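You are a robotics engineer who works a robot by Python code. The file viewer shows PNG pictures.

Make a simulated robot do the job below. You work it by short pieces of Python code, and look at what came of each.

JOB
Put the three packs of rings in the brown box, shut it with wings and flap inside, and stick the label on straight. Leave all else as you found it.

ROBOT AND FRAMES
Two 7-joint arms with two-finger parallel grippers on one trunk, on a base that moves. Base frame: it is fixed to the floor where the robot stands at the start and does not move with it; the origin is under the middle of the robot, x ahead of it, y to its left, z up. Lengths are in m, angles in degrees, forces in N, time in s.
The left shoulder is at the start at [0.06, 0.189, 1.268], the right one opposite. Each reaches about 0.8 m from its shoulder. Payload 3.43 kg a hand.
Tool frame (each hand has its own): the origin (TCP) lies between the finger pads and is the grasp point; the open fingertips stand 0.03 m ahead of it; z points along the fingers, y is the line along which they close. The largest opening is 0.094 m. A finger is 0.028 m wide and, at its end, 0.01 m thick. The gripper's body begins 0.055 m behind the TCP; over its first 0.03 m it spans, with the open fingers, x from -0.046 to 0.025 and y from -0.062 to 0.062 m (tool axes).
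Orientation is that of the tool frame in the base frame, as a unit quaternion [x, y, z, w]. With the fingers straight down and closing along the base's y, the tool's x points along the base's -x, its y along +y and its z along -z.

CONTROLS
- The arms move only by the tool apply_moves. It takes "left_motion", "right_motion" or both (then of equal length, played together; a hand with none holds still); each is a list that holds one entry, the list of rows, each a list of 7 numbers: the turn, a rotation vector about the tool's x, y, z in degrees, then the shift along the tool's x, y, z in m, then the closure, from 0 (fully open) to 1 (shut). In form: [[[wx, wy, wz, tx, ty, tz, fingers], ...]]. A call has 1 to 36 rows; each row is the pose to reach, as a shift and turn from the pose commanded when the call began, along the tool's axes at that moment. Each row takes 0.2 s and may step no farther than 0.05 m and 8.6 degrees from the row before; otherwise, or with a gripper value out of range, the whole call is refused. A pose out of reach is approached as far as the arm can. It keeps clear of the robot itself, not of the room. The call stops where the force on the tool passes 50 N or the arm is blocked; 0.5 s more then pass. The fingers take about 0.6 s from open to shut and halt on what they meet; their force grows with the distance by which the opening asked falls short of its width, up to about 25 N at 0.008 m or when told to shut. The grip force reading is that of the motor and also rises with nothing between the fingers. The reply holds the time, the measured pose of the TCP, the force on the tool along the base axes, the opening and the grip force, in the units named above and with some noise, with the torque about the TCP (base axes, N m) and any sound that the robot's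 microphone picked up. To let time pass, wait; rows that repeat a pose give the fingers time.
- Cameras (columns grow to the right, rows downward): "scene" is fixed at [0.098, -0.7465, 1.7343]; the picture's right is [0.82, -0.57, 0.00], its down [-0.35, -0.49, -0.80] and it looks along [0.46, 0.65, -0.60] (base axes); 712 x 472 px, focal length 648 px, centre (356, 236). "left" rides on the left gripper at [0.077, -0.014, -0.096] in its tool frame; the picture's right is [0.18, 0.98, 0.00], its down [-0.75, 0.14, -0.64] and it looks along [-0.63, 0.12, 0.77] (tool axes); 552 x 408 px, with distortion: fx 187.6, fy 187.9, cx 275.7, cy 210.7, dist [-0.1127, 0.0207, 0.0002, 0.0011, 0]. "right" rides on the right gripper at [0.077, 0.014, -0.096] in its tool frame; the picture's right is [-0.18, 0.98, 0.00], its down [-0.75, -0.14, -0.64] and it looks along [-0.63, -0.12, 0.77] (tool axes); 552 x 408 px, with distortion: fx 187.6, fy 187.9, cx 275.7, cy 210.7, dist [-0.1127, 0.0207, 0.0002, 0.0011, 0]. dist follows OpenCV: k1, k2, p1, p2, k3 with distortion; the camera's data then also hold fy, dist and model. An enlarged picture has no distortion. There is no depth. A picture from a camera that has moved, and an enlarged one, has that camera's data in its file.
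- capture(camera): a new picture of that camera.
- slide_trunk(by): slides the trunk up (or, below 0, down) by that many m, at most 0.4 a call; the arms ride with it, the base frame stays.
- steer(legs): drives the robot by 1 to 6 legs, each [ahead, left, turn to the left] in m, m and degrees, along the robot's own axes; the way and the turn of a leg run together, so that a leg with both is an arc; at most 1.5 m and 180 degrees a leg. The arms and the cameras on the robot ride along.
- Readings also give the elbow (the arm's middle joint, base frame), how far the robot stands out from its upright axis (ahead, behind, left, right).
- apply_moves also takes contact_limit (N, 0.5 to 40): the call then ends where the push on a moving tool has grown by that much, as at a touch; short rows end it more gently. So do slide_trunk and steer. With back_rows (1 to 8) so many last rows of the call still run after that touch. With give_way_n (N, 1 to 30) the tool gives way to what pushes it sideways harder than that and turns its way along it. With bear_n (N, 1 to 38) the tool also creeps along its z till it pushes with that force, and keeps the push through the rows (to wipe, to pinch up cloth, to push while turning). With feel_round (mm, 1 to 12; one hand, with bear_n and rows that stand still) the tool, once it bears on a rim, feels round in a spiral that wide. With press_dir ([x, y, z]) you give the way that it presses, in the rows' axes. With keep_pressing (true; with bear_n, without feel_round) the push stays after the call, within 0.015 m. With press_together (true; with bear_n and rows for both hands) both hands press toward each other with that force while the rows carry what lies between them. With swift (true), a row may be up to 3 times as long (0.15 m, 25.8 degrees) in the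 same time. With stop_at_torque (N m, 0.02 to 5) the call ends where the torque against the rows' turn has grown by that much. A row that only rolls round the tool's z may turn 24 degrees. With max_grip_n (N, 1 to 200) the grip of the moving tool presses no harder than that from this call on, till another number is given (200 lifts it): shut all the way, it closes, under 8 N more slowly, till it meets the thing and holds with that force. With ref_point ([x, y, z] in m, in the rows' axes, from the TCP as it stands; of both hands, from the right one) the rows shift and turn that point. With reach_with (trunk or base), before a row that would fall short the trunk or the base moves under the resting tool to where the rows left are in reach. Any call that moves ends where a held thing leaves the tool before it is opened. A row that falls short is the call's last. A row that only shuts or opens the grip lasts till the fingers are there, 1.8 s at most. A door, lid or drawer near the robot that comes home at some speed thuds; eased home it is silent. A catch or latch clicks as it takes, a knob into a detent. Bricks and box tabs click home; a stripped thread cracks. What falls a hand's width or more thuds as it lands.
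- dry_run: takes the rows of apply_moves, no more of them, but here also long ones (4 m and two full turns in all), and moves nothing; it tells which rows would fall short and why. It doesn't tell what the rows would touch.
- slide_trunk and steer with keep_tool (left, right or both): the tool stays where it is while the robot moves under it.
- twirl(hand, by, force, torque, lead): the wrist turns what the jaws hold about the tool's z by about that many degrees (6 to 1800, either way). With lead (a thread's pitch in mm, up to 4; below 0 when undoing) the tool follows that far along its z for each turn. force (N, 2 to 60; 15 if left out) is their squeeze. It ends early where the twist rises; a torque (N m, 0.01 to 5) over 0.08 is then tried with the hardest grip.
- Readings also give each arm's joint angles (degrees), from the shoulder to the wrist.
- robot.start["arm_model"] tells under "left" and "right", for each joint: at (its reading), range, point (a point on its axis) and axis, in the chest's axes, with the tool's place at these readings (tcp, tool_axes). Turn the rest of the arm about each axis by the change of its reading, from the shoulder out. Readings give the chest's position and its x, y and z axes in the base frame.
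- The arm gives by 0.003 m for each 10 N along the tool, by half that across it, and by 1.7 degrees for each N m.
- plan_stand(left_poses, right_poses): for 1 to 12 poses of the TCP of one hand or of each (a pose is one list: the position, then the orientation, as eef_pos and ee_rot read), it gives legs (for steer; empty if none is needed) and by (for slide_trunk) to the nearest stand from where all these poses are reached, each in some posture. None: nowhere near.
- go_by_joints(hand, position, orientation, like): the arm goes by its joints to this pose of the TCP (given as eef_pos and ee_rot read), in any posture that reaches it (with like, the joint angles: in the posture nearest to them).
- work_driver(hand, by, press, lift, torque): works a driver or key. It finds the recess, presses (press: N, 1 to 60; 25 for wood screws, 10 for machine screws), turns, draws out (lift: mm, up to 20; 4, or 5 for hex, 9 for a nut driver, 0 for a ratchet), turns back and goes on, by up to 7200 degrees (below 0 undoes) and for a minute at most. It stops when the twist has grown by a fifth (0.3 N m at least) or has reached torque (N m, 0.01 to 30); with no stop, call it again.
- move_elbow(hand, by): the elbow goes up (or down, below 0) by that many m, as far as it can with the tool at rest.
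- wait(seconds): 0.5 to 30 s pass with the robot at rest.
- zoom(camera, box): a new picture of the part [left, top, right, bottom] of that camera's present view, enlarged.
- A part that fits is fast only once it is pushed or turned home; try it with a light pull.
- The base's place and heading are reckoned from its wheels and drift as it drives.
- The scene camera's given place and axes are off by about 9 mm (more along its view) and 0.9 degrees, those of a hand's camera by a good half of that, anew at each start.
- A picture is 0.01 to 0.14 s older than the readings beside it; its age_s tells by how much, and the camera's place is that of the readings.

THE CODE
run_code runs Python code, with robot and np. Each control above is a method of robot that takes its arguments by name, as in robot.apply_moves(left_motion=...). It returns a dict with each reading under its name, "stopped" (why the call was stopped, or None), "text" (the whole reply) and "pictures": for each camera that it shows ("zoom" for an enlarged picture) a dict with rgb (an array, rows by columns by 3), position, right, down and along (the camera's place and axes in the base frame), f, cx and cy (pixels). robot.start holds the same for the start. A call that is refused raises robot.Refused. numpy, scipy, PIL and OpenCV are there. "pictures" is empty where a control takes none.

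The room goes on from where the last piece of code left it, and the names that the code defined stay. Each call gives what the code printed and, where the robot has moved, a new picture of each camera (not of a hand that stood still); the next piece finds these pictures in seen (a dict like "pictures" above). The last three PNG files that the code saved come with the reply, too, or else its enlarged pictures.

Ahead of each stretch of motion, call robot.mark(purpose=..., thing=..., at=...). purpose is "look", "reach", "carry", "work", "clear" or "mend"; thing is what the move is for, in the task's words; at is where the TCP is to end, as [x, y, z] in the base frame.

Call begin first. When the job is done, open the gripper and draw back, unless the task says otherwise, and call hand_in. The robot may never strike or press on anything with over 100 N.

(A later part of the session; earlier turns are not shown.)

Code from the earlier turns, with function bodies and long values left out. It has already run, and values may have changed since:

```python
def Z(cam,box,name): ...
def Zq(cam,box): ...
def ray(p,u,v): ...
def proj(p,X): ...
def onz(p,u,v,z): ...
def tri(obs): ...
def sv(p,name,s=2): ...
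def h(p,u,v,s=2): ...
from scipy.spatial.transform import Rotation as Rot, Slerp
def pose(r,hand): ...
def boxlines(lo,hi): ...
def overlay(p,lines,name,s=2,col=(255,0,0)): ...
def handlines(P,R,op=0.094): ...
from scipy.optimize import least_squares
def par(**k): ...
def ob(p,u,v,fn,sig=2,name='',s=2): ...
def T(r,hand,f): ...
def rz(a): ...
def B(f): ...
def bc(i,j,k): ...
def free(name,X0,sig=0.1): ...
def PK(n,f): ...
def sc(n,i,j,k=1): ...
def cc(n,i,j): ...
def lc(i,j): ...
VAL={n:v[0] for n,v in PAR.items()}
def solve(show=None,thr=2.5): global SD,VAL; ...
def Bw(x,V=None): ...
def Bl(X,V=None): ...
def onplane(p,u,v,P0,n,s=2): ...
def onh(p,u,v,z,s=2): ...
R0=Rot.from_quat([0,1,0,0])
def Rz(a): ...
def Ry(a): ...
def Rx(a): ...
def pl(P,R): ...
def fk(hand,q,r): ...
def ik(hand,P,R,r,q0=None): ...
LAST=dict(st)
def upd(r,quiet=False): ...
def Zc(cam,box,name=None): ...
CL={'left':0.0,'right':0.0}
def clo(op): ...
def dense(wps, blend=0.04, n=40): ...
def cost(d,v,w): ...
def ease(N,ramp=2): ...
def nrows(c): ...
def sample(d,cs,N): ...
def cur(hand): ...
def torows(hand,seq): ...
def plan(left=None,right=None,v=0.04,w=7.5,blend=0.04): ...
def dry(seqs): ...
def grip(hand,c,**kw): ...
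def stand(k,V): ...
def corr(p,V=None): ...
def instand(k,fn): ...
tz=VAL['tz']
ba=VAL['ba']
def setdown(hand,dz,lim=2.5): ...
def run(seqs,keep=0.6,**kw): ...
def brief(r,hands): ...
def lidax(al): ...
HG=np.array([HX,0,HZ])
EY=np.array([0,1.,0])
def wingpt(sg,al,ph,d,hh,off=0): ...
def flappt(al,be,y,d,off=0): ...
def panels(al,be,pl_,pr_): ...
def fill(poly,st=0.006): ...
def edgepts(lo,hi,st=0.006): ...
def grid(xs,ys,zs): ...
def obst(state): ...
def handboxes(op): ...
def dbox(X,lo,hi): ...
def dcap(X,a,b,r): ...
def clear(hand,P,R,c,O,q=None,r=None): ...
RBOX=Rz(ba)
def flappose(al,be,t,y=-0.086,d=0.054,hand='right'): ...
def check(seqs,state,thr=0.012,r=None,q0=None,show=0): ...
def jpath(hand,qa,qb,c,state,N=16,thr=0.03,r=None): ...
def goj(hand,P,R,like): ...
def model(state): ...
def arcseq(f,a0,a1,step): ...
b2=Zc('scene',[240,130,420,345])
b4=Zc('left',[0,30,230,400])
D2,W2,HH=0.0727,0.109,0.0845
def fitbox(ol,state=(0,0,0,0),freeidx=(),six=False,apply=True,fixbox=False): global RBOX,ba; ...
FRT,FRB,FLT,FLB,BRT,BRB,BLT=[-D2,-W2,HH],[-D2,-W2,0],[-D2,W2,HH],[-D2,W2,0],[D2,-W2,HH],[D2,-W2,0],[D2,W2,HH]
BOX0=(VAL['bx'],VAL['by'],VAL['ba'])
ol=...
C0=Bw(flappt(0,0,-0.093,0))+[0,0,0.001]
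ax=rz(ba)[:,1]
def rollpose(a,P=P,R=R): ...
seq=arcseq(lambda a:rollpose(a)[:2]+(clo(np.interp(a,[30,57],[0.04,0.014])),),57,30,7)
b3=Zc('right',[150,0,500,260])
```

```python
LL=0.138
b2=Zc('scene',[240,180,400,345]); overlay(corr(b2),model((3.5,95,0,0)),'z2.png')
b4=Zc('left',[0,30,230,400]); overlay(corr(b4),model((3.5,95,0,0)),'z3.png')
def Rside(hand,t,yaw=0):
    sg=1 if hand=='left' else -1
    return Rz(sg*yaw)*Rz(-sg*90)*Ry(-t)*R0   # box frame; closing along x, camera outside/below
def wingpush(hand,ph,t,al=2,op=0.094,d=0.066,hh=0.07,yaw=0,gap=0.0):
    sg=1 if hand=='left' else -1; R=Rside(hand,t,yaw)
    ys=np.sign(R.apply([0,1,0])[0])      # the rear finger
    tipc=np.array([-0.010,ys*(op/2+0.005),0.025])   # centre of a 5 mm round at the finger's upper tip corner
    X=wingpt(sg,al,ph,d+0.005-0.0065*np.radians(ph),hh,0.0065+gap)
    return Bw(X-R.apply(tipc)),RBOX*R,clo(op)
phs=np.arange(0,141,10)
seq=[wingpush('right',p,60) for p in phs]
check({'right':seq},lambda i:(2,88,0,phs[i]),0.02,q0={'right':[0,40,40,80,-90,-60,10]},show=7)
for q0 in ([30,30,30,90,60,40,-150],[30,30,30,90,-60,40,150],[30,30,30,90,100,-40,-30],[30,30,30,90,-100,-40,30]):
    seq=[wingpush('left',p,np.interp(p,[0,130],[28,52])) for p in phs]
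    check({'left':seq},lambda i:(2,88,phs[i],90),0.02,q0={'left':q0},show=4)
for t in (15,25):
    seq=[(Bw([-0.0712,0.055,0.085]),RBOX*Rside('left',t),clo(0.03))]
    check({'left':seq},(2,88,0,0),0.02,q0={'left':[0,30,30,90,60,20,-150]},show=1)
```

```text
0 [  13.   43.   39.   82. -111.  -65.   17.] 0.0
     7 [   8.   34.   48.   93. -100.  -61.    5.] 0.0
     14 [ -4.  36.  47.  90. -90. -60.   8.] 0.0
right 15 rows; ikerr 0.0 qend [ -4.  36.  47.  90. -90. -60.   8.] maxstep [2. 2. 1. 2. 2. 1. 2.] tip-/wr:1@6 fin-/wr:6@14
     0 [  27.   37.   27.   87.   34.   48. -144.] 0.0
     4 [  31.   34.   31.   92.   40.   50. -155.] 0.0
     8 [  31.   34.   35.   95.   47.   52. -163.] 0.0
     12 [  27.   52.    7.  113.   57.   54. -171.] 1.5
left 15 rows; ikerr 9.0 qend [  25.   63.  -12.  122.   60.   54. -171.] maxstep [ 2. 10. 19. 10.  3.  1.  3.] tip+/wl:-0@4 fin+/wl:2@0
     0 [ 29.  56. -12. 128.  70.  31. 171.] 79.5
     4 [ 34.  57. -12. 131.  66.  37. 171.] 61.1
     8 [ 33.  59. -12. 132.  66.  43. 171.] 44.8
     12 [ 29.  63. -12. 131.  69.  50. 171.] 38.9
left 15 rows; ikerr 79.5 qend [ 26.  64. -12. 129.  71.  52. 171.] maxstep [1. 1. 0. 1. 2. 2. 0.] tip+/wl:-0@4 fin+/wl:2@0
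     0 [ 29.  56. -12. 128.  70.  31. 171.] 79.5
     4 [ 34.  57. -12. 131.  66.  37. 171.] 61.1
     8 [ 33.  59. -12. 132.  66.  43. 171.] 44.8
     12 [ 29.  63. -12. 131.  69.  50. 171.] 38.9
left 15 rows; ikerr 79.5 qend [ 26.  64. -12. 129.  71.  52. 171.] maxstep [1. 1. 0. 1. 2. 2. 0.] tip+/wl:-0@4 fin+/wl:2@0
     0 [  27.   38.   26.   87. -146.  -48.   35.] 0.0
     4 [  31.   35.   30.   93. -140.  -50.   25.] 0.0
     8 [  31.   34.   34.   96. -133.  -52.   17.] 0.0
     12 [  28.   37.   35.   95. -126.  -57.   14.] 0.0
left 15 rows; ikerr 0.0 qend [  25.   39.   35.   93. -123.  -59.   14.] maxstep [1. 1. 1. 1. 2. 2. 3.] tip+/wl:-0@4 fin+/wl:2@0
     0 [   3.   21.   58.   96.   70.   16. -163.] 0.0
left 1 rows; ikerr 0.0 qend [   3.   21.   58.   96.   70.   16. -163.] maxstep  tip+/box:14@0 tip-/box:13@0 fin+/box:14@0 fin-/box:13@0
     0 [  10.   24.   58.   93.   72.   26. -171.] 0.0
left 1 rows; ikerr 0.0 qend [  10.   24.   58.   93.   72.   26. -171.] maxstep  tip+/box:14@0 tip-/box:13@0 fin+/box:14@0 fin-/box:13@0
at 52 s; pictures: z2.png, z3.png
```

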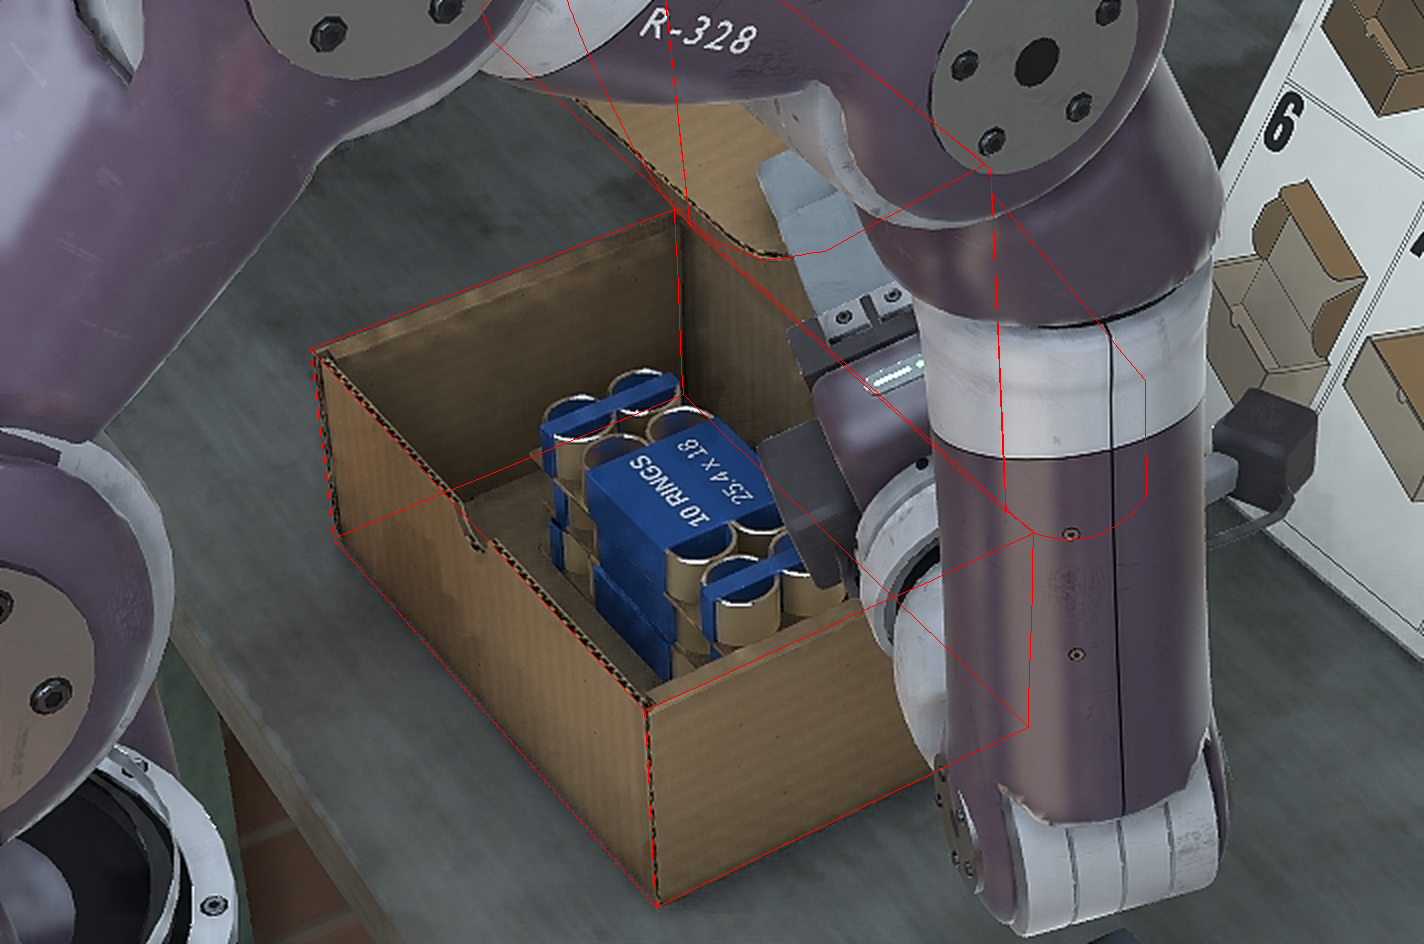

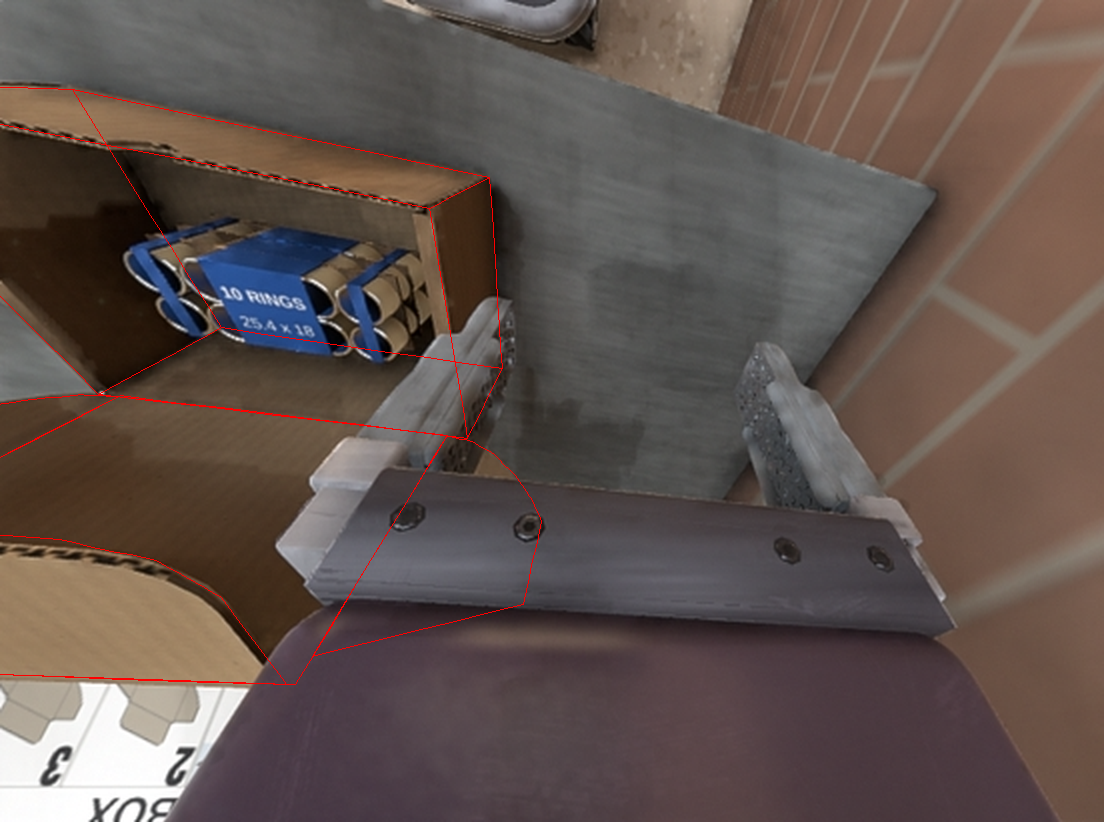

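```python
ST=(3,90,0,0)
PH=Bw([-0.0715,0.06,0.086]); RH=RBOX*Rside('left',22)
PHpre=PH-RH.apply([0,0,0.06])
qb,e=ik('left',PHpre,RH,LAST,[10,20,45,100,-108,-26,9]); print(qb.round(0),e)
X=jpath('left',np.array(LAST['left_joint angles']),qb,0,ST); print(Bl(X)[::3].round(3).tolist())
P,R=cur('right')
W0=wingpush('right',0,60,gap=0.011)
def rightway():
    return [(P-R.apply([0,0,0.06])+[0,0,0.006],R,None),(W0[0]+[-0.012,-0.042,0.035],Slerp([0,1],Rot.concatenate([R,W0[1]]))(0.8),0.0),W0]
s=plan(right=rightway(),blend=0.025,v=0.03,w=8.2)
check(s,ST,0.02)
```

```text
[  14.   22.   42.  110. -119.  -25.   17.] 0.0013229194802953969
tip+/wl:17@10 fin+/wl:17@10 tip-/box:21@12 block/flap:9@13 body/flap:12@14 fin+/flap:17@15 tip+/box:26@14
[[-0.047, 0.204, 0.163], [-0.031, 0.214, 0.157], [-0.012, 0.199, 0.153], [-0.007, 0.163, 0.148], [-0.026, 0.119, 0.143], [-0.072, 0.082, 0.142]]
right 18 rows; ikerr 0.0 qend [  13.   45.   36.   81. -112.  -65.   19.] maxstep [ 6.  3.  3.  3.  6.  3. 10.] tip-/flap:0@0 fin-/flap:4@0 tip-/wr:11@15 fin-/wr:17@17
at 52 s; pictures: none, as the robot has not moved
```

```python
PHpre=Bw([-0.088,0.115,0.148])
qb,e=ik('left',PHpre,RH,LAST,[10,18,46,106,-108,-26,9]); print(qb.round(0),e)
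X=jpath('left',np.array(LAST['left_joint angles']),qb,0,ST)
robot.mark(purpose='reach',thing='front wall of the brown box',at=PH.tolist())
r=goj('left',PHpre,RH,qb)
robot.mark(purpose='reach',thing='right wing and front wall of the brown box',at=W0[0].tolist())
s=plan(right=rightway(),left=[(PH-RH.apply([0,0,0.05]),RH,clo(0.035)),(PH,None,clo(0.03))],blend=0.025,v=0.03,w=8.2)
check({'left':s['left']},ST,0.012)
r=run(s)
b3=Zc('right',[150,0,500,260]); overlay(corr(b3),model(ST),'z1.png')
b4=Zc('left',[0,0,400,300]); overlay(corr(b4),model(ST),'z3.png')
```

```text
[  21.   21.   40.  112. -125.  -25.   15.] 0.0015397413973954623

t 55.0 stopped: None
  left pos [0.5033, 0.2106, 1.0092] F [0.2, 0.1, -0.5] T [0.0, 0.02, 0.01] op 0.094 gf 0.1 q [21.2, 20.9, 39.7, 113.1, -124.0, -25.1, 13.7]
left 18 rows; ikerr 0.0 qend [   9.   27.   52.   98. -105.  -22.    6.] maxstep [1. 1. 1. 1. 2. 0. 1.] 
left rows 18 err [ 0.0017  0.0012 -0.0005] 0.12
right rows 18 err [ 0.0012 -0.0008 -0.0005] 0.22
t 59.1 stopped: None
  left pos [0.5211, 0.1571, 0.9459] F [0.6, 0.1, 0.0] T [-0.02, 0.02, 0.01] op 0.0319 gf 0.0 q [9.6, 27.1, 52.1, 98.9, -104.0, -22.6, 4.5]
  right pos [0.6252, -0.099, 1.0193] F [0.1, -0.7, 0.3] T [0.0, -0.01, -0.03] op 0.0932 gf 0.1 q [12.8, 44.9, 36.1, 81.5, -111.4, -65.0, 18.7]
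at 59 s; pictures: scene, right, left, z1.png, z3.png
```

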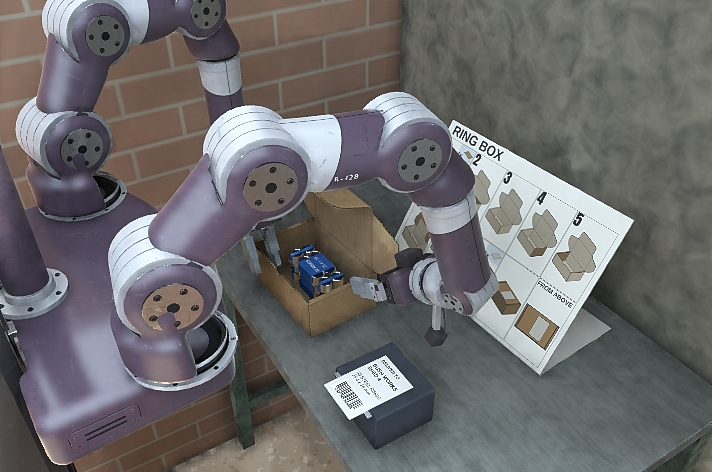

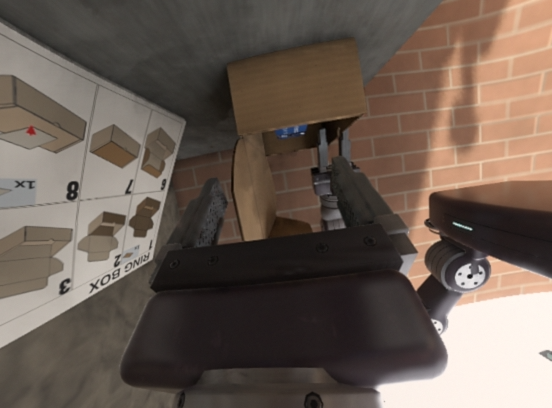

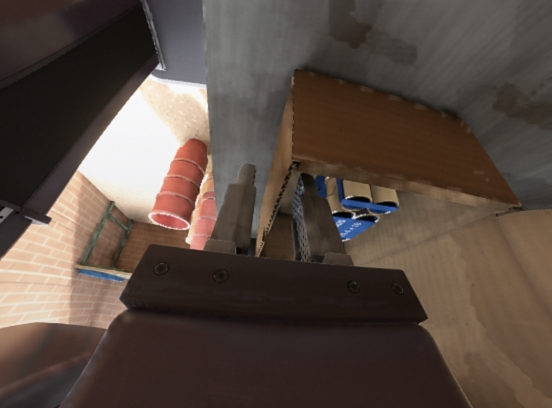

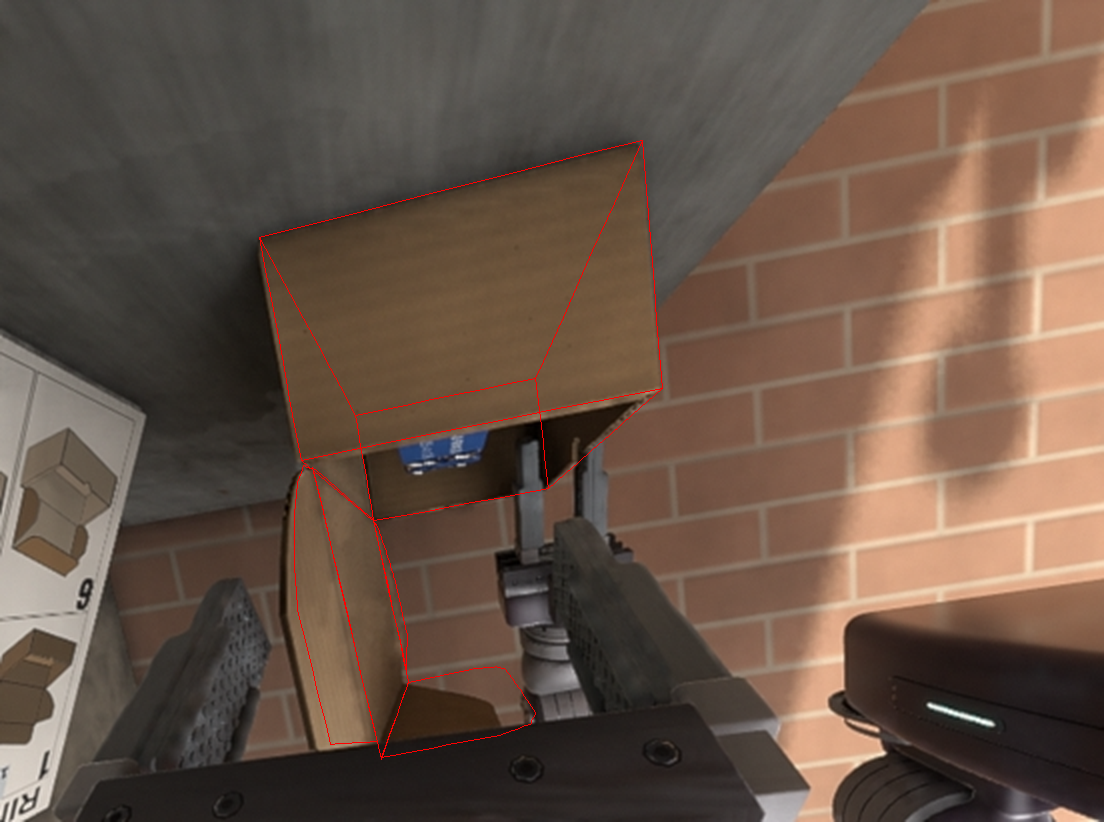

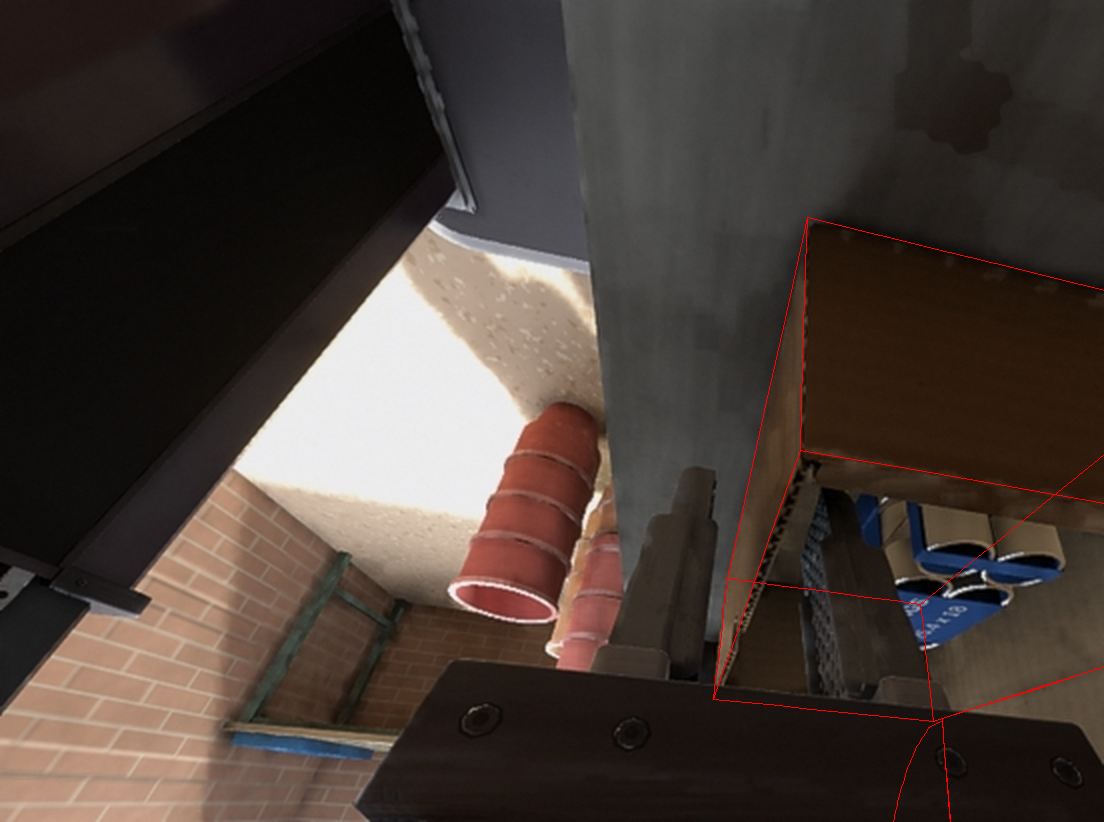

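```python
robot.mark(purpose='work',thing='right wing of the brown box',at=wingpush('right',155,60)[0].tolist())
r=grip('left',1.0,max_grip_n=18)
seq=arcseq(lambda p:wingpush('right',max(p,0),60,al=3,gap=max(-p,0)*0.0011),-10,155,13)
s={'right':seq}
check(s,lambda i:(3,70,0,180),0.012)
r=run(s)
b3=Zc('right',[150,0,500,260]); overlay(corr(b3),model((3,70,0,155)),'z1.png')
b2=Zc('scene',[240,160,400,345]); overlay(corr(b2),model((3,70,0,155)),'z2.png')
```

```text
t 60.2 stopped: None
  left pos [0.5211, 0.1568, 0.9462] F [0.2, 0.35, 0.44] T [0.02, -0.01, 0.02] op 0.0064 gf 18.1 q [9.3, 26.8, 52.3, 99.0, -103.6, -22.3, 4.4]
right 15 rows; ikerr 0.0 qend [ -5.  38.  44.  89. -89. -60.  10.] maxstep [3. 2. 2. 3. 3. 1. 3.] 
right rows 15 err [ 0.0004  0.0008 -0.0003] 0.31
t 63.7 stopped: None
  right pos [0.5778, 0.0195, 1.0173] F [-1.0, -1.3, -0.2] T [0.04, 0.01, 0.0] op 0.0934 gf 0.0 q [-5.5, 37.5, 43.8, 90.1, -89.4, -59.4, 9.8]
at 64 s; pictures: scene, right, left, z1.png, z2.png
```

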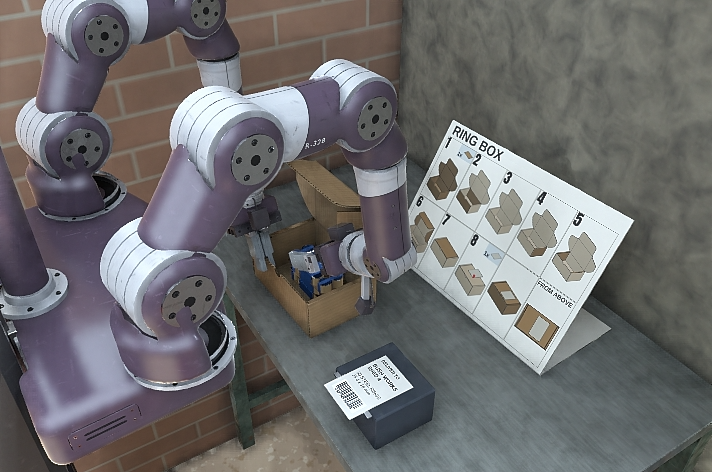

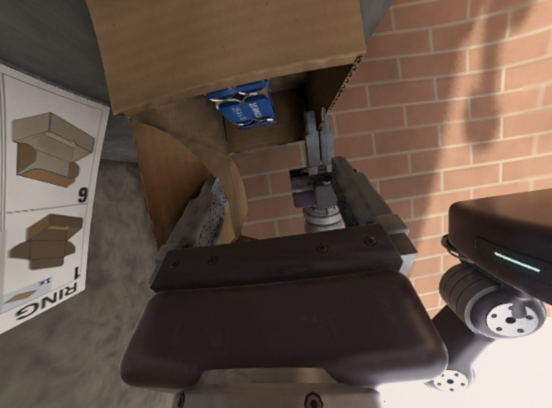

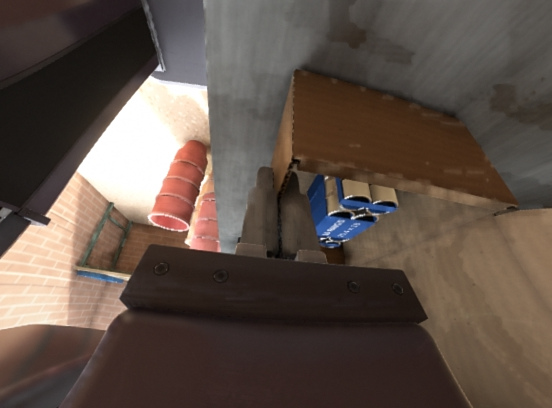

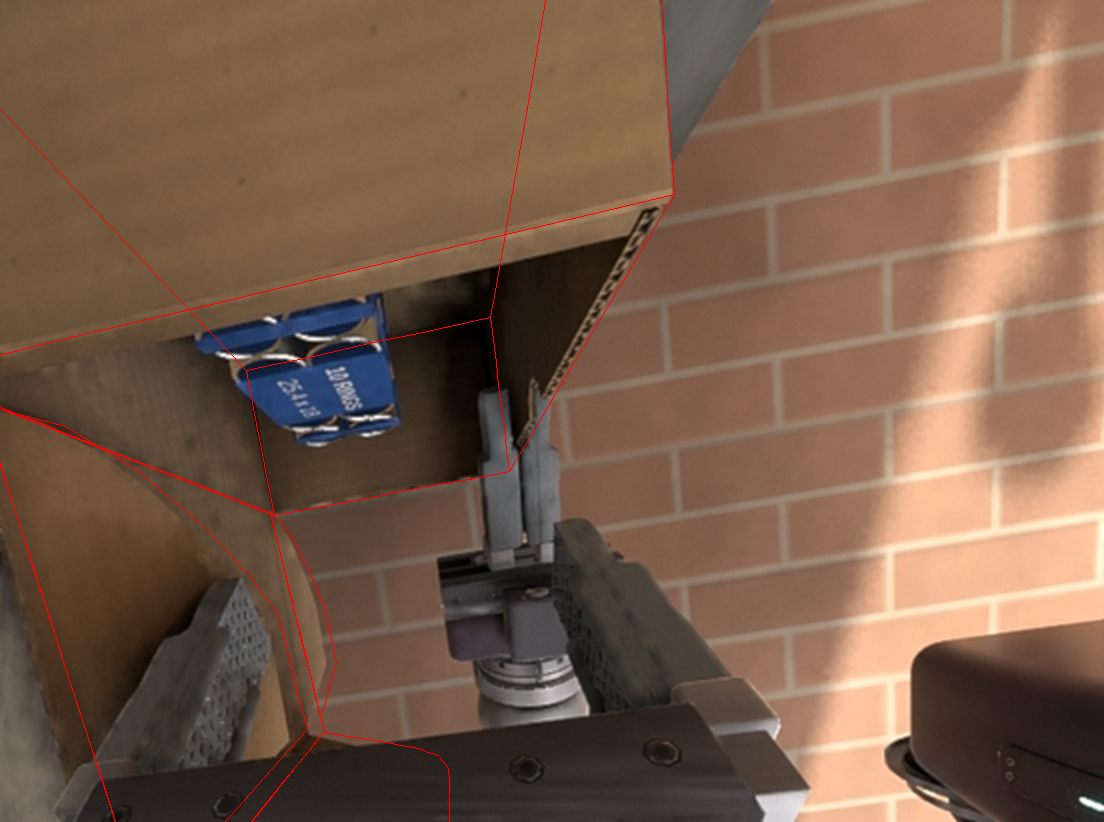

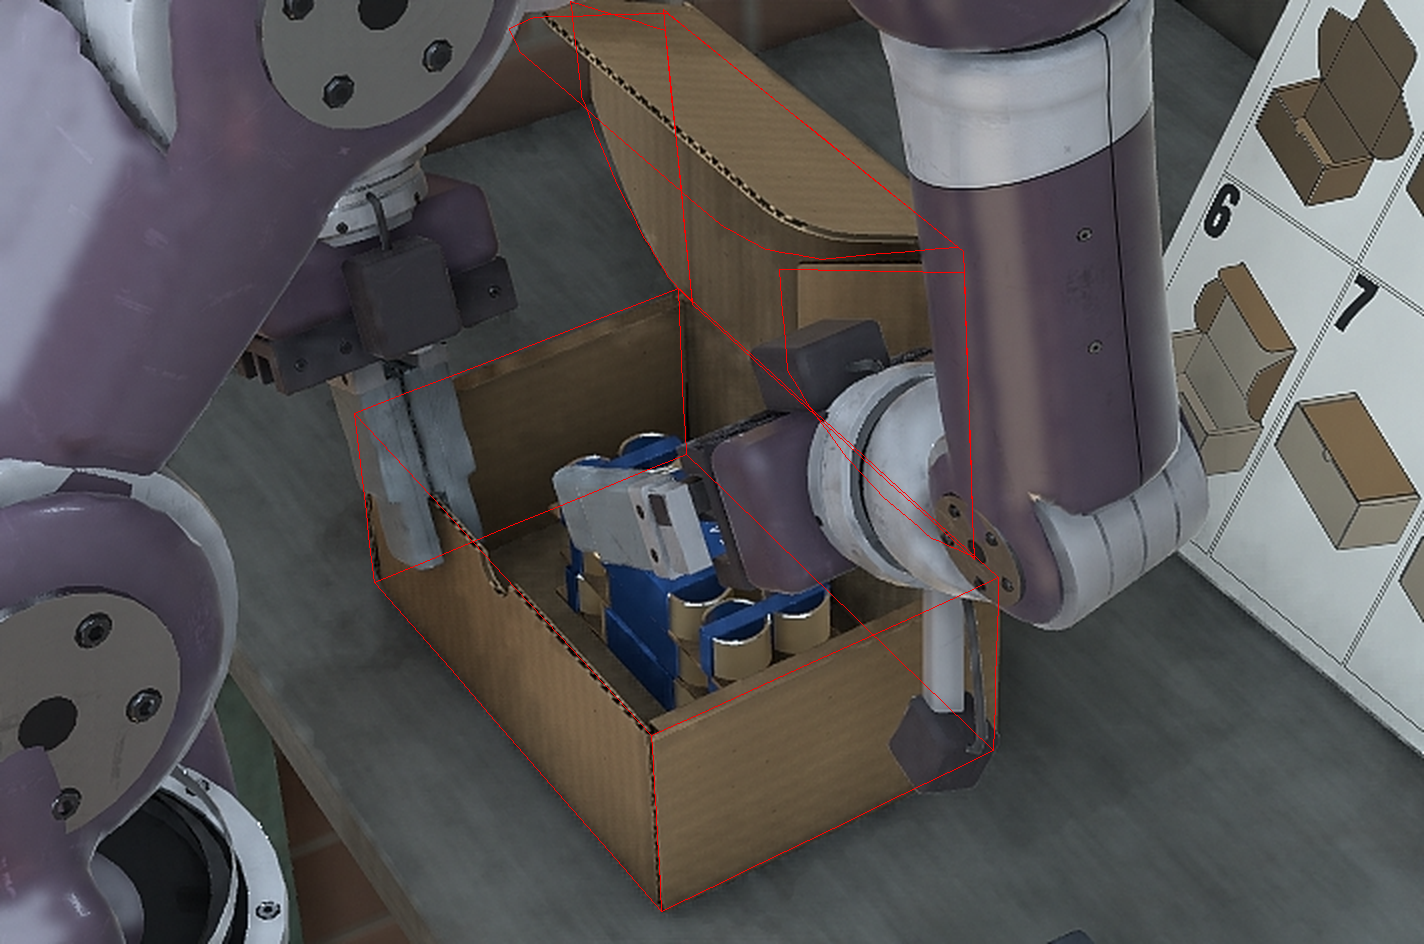

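```python
seq=arcseq(lambda p:wingpush('right',p,60,al=1),155,62,18)
robot.mark(purpose='clear',thing='right wing of the brown box',at=seq[-1][0].tolist())
r=run({'right':seq})
b3=Zc('right',[100,0,450,260]); overlay(corr(b3),model((0,70,0,85)),'z1.png')
b2=Zc('scene',[240,160,400,345]); overlay(corr(b2),model((0,70,0,85)),'z2.png')
```

```text
right rows 8 err [0.0004 0.0006 0.0009] 0.12
t 66.0 stopped: None
  right pos [0.5549, -0.062, 1.0192] F [0.1, -0.1, 0.1] T [0.03, -0.01, 0.01] op 0.0934 gf 0.0 q [9.2, 35.8, 45.0, 94.4, -101.6, -60.8, 5.3]
at 66 s; pictures: scene, right, z1.png, z2.png
```

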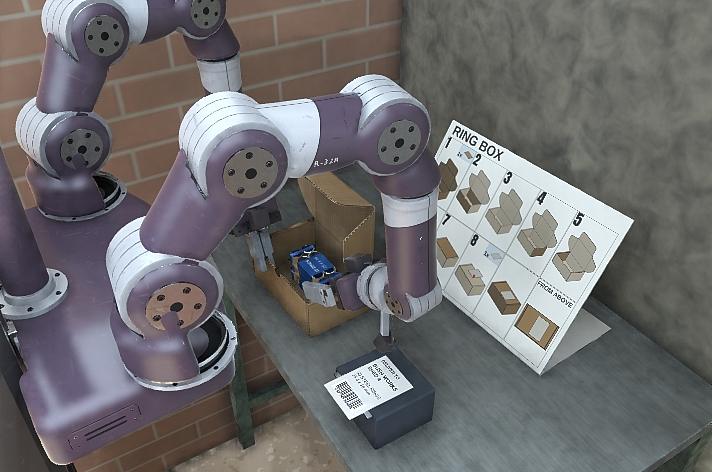

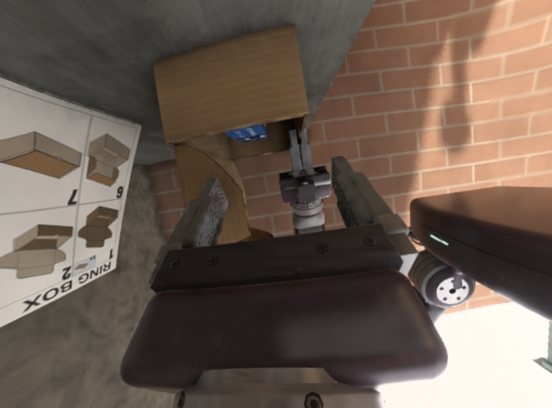

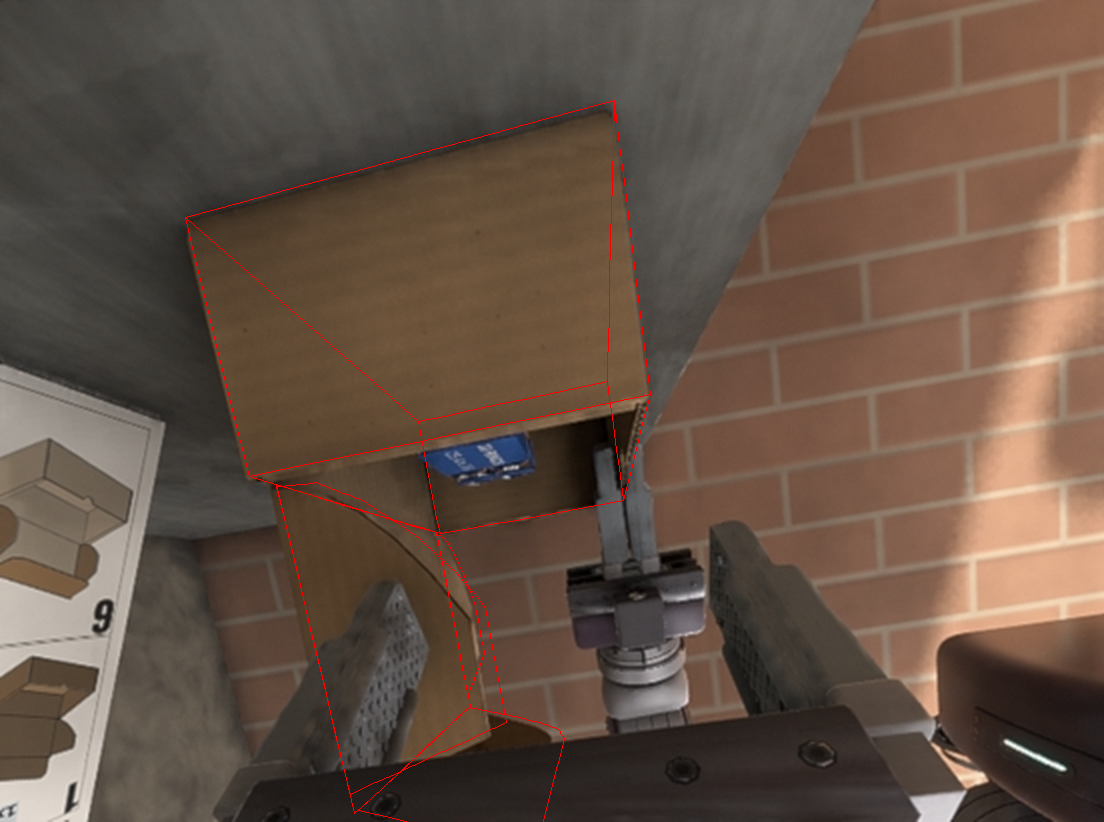

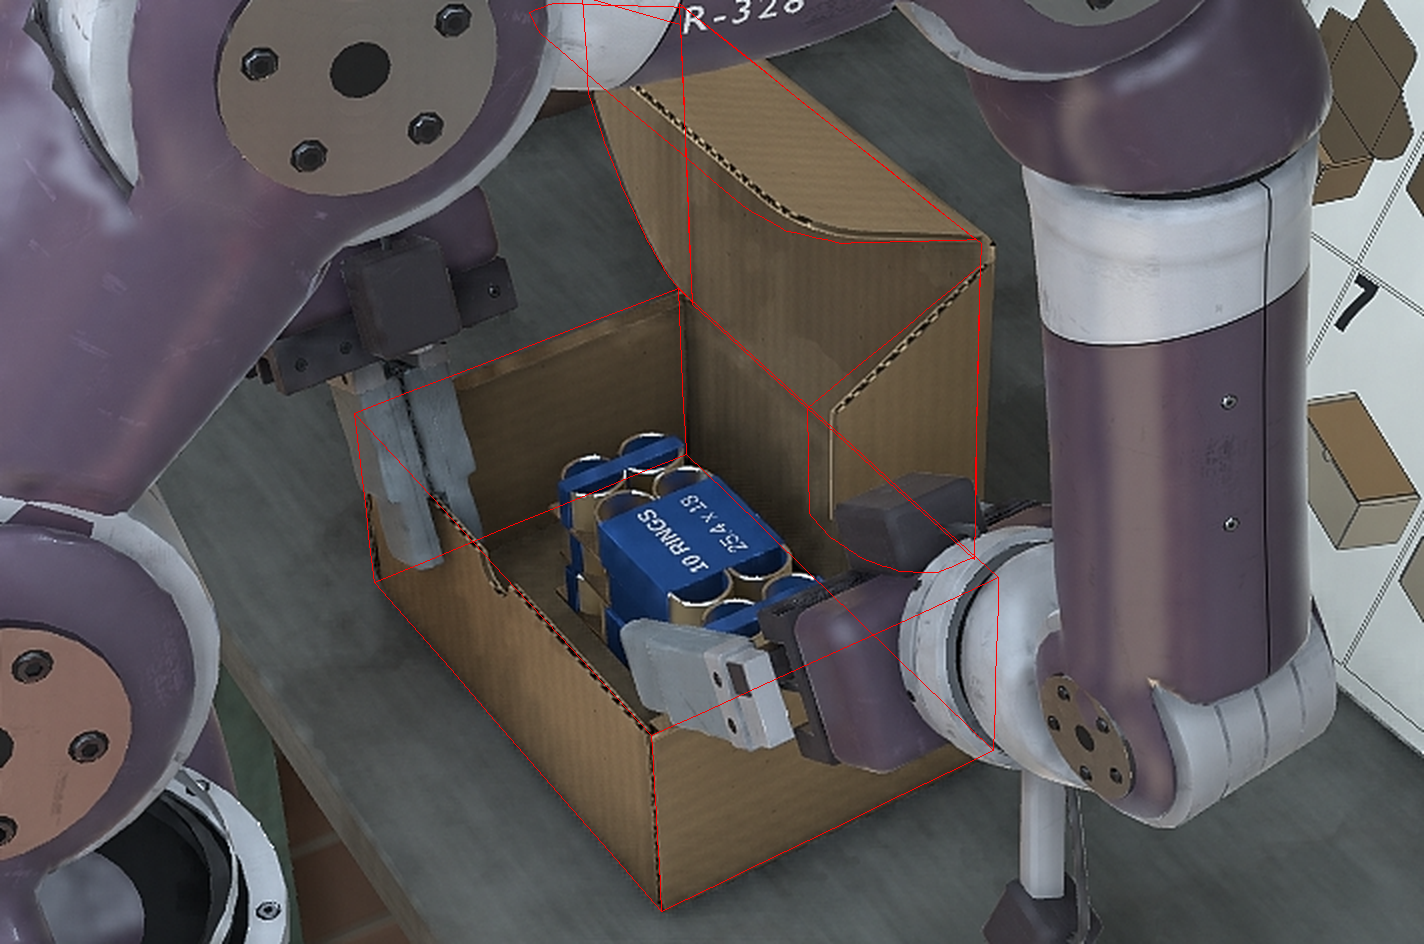

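```python
def WP(sg,d,hh,off=0): return lambda s: wingpt(sg,s[0],s[2] if sg>0 else s[3],d,hh,off)
def FPt(y,d,off=0): return lambda s: flappt(s[0],s[1],y,d,off)
def LP(y,hh,off=0): return lambda s: HG+y*EY+hh*lidax(s[0])[0]-off*lidax(s[0])[1]
x=fitbox([(b2,833,412,WP(-1,0.075,0.105)),(b3,489,729,WP(-1,0.075,0.105)),(b3,473,620,WP(-1,0.075,0.06)),(b2,991,242,LP(-0.096,0.139)),(b2,808,222,FPt(-0.084,0.074))],state=(0,70,0,80),freeidx=(0,1,3),fixbox=True,apply=False)
def corner(hand,al,ph,t,op,yaw=-9,d=0.064,hh=0.086,gap=0.0):
    sg=1 if hand=='left' else -1; Rl=Rside(hand,t,yaw); R=Ry(-al)*Rl
    ys=-np.sign(Rl.apply([0,1,0])[0])      # the front finger
    tipc=np.array([-0.010,ys*(op/2+0.005),0.025])
    X=wingpt(sg,al,ph,d+0.005-0.0065*np.radians(ph),hh,0.0065+gap)
    return Bw(X-R.apply(tipc)),RBOX*R,clo(op)
for hd in ('left','right'):
    P,R,c=corner(hd,0,99,55,0.056)
    print(hd,'wrist',Bl(P-R.apply([0,0,0.205])),'tips',[Bl(P+R.apply([-0.013,y,0.029])) for y in (-0.028,0.028)])
AL=-1.5; ST=(AL,68,0,75)
tl=lambda p:np.interp(p,[0,99],[30,54])
L0=corner('left',AL,0,30,0.07,gap=0.01)
P,R=cur('left')
CLsave=CL['left']; CL['left']=clo(0.03)
Rpre=corner('right',AL,70,58,0.074)
def ways():
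    P,R=cur('left')
    return dict(left=[(P-R.apply([0,0,0.07]),R,None),(Bw([0.02,0.19,0.25]),L0[1],L0[2]),(L0[0]+[0,0.022,0.06],None,None),L0],
      right=[(Rpre[0]+[-0.03,-0.004,-0.003],Rpre[1],Rpre[2]),Rpre,corner('right',AL,92,58,0.07)])
s=plan(**ways(),blend=0.035,v=0.035); CL['left']=CLsave
check(s,ST,0.02)
phs=np.linspace(0,99,12)
check({'left':[corner('left',AL,p,tl(p),0.07) for p in phs]},lambda i:(AL,68,phs[i],92),0.025,show=11)
als=np.linspace(0,60,13)
check({'left':[corner('left',a,99,54,0.056) for a in als],'right':[corner('right',a,99,58,0.056) for a in als]},lambda i:(als[i],68,99,99),0.02,show=3);
```

```text
box [ 0.5907  0.0956 -0.261   0.      0.      0.    ] state [-1.9 70.2  0.  78.4] res [[1.0, -2.0], [2.0, 7.0], [-0.0, -3.0], [1.0, -5.0], [-7.0, -1.0]]
left wrist [0.0761 0.28   0.2947] tips [array([0.0173, 0.0877, 0.1712]), array([0.0726, 0.0789, 0.1712])]
right wrist [ 0.0761 -0.28    0.2947] tips [array([ 0.0726, -0.0789,  0.1712]), array([ 0.0173, -0.0877,  0.1712])]
left 14 rows; ikerr 0.0 qend [  21.   63.    6.   59. -153.  -71.   47.] maxstep [ 3.  8.  7. 10. 12.  8.  8.] tip+/box:14@1 tip-/box:13@0 fin+/box:14@0 fin-/box:13@0 cam/wall:4@10 arm/wall:20@10 tip-/wl:11@12 fin-/wl:7@13
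right 14 rows; ikerr 0.0 qend [   1.   49.   29.   75. -114.  -66.   30.] maxstep [1. 2. 2. 2. 2. 1. 3.] tip-/wr:10@7 tip-/lid:12@7 tip+/wr:-4@12 fin+/wr:1@13 fin-/lid:18@13 fin-/wr:18@13
     0 [  21.   57.   16.   56. -153.  -71.   47.] 0.0
     11 [  23.   54.   25.   66. -136.  -77.   31.] 0.0
left 12 rows; ikerr 0.0 qend [  23.   54.   25.   66. -136.  -77.   31.] maxstep [1. 1. 1. 2. 2. 1. 2.] tip-/wl:-0@3 fin-/wl:0@0 cam/wall:22@1 tip+/lid:15@10 tip+/wl:15@9 fin+/lid:18@10 fin+/wl:18@10
     0 [  24.   51.   27.   69. -135.  -75.   28.] 0.0
     3 [  27.   42.   36.   78. -127.  -66.    6.] 0.0
     6 [  30.   37.   45.   82. -117.  -61.  -19.] 0.0
     9 [  34.   37.   53.   81. -107.  -62.  -44.] 0.0
     12 [  38.   41.   60.   76. -101.  -67.  -66.] 0.0
left 13 rows; ikerr 0.0 qend [  38.   41.   60.   76. -101.  -67.  -66.] maxstep [1. 3. 3. 3. 4. 4. 8.] tip+/lid:2@12 fin+/lid:4@0 tip+/wl:4@0 tip-/wl:2@12 fin+/wl:4@0 fin-/wl:16@0 tip-/box:-4@11 fin-/box:-3@12
     0 [   0.   47.   31.   77. -112.  -65.   27.] 0.0
     3 [   0.   38.   41.   84. -100.  -58.    2.] 0.0
     6 [  0.  32.  52.  86. -85. -57. -25.] 0.0
     9 [ -0.  31.  63.  85. -72. -62. -50.] 0.0
     12 [ -0.  35.  71.  79. -63. -70. -72.] 0.0
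right 13 rows; ikerr 0.0 qend [ -0.  35.  71.  79. -63. -70. -72.] maxstep [0. 3. 4. 3. 5. 3. 9.] tip-/lid:2@12 fin-/lid:4@0 tip+/wr:2@0 tip-/wr:4@0 fin+/wr:17@12 fin-/wr:4@12 tip+/box:-4@11 fin+/box:-2@12 cam/disp:15@12
at 66 s; pictures: none, as the robot has not moved
```

```python
AL=-1.8; ST=(AL,70,0,78); HHc=0.089
tl=lambda p:np.interp(p,[0,99],[24,52])
L0=corner('left',AL,0,24,0.07,gap=0.011,hh=HHc,d=0.063)
Rpre=corner('right',AL,68,58,0.074,hh=HHc,d=0.063); R1=corner('right',AL,78,58,0.07,hh=HHc,d=0.063)
def ways():
    P,R=cur('left')
    return dict(left=[(P-R.apply([0,0,0.07]),R,None),(Bw([0.02,0.175,0.25]),L0[1],L0[2]),(L0[0]+[0,0.003,0.05],None,None),L0],
      right=[(Rpre[0]+[-0.03,-0.004,-0.003],Rpre[1],Rpre[2]),Rpre,R1])
robot.mark(purpose='clear',thing='front wall of the brown box',at=PH.tolist())
r=grip('left',clo(0.03))
s=plan(**ways(),blend=0.03,v=0.03)
check(s,ST,0.02); dry(s)
```

```text
t 66.9 stopped: None
  left pos [0.521, 0.1569, 0.9455] F [0.3, 0.44, 0.74] T [-0.01, 0.05, 0.0] op 0.0295 gf 0.0 q [9.3, 27.1, 52.1, 98.9, -103.7, -22.2, 4.6]
left 15 rows; ikerr 0.0 qend [  18.   60.    6.   63. -157.  -66.   51.] maxstep [ 2.  6.  6.  8. 11.  6.  8.] tip+/box:14@1 tip-/box:13@0 fin+/box:14@0 fin-/box:13@0 tip+/wl:20@8 tip-/wl:12@14 fin-/wl:8@14
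right 15 rows; ikerr 0.0 qend [   3.   49.   28.   75. -116.  -68.   31.] maxstep [1. 1. 2. 2. 2. 1. 2.] tip-/wr:12@8 tip-/lid:13@9 tip+/wr:1@14 fin+/wr:18@14
every row is in reach
at 67 s; pictures: scene, left
```

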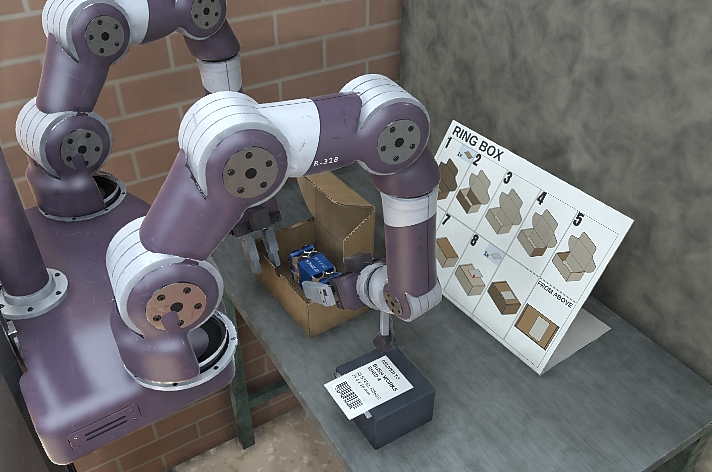

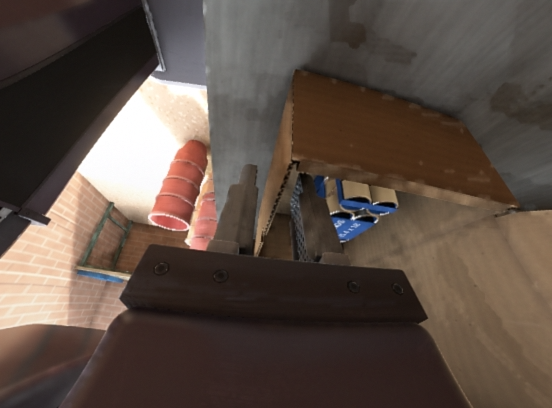

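```python
robot.mark(purpose='reach',thing='wings of the brown box',at=L0[0].tolist())
r=run(s)
b3=Zc('right',[100,0,450,260]); overlay(corr(b3),model(ST),'z1.png')
b4=Zc('left',[100,0,450,260]); overlay(corr(b4),model(ST),'z2.png')
```

```text
left rows 15 err [ 0.0001 -0.0003 -0.0007] 0.43
right rows 15 err [-0.0016  0.0015 -0.0005] 0.25
t 71.0 stopped: None
  left pos [0.7261, 0.2715, 1.0505] F [0.9, 0.1, -0.3] T [0.01, -0.01, 0.0] op 0.0698 gf 0.2 q [18.4, 59.7, 4.1, 66.3, -157.2, -64.8, 50.6]
  right pos [0.6497, -0.0377, 1.039] F [-0.2, -0.7, 0.1] T [0.02, 0.03, -0.04] op 0.0714 gf 0.1 q [2.7, 48.8, 28.6, 75.8, -116.0, -67.3, 30.6]
at 71 s; pictures: scene, right, left, z1.png, z2.png
```

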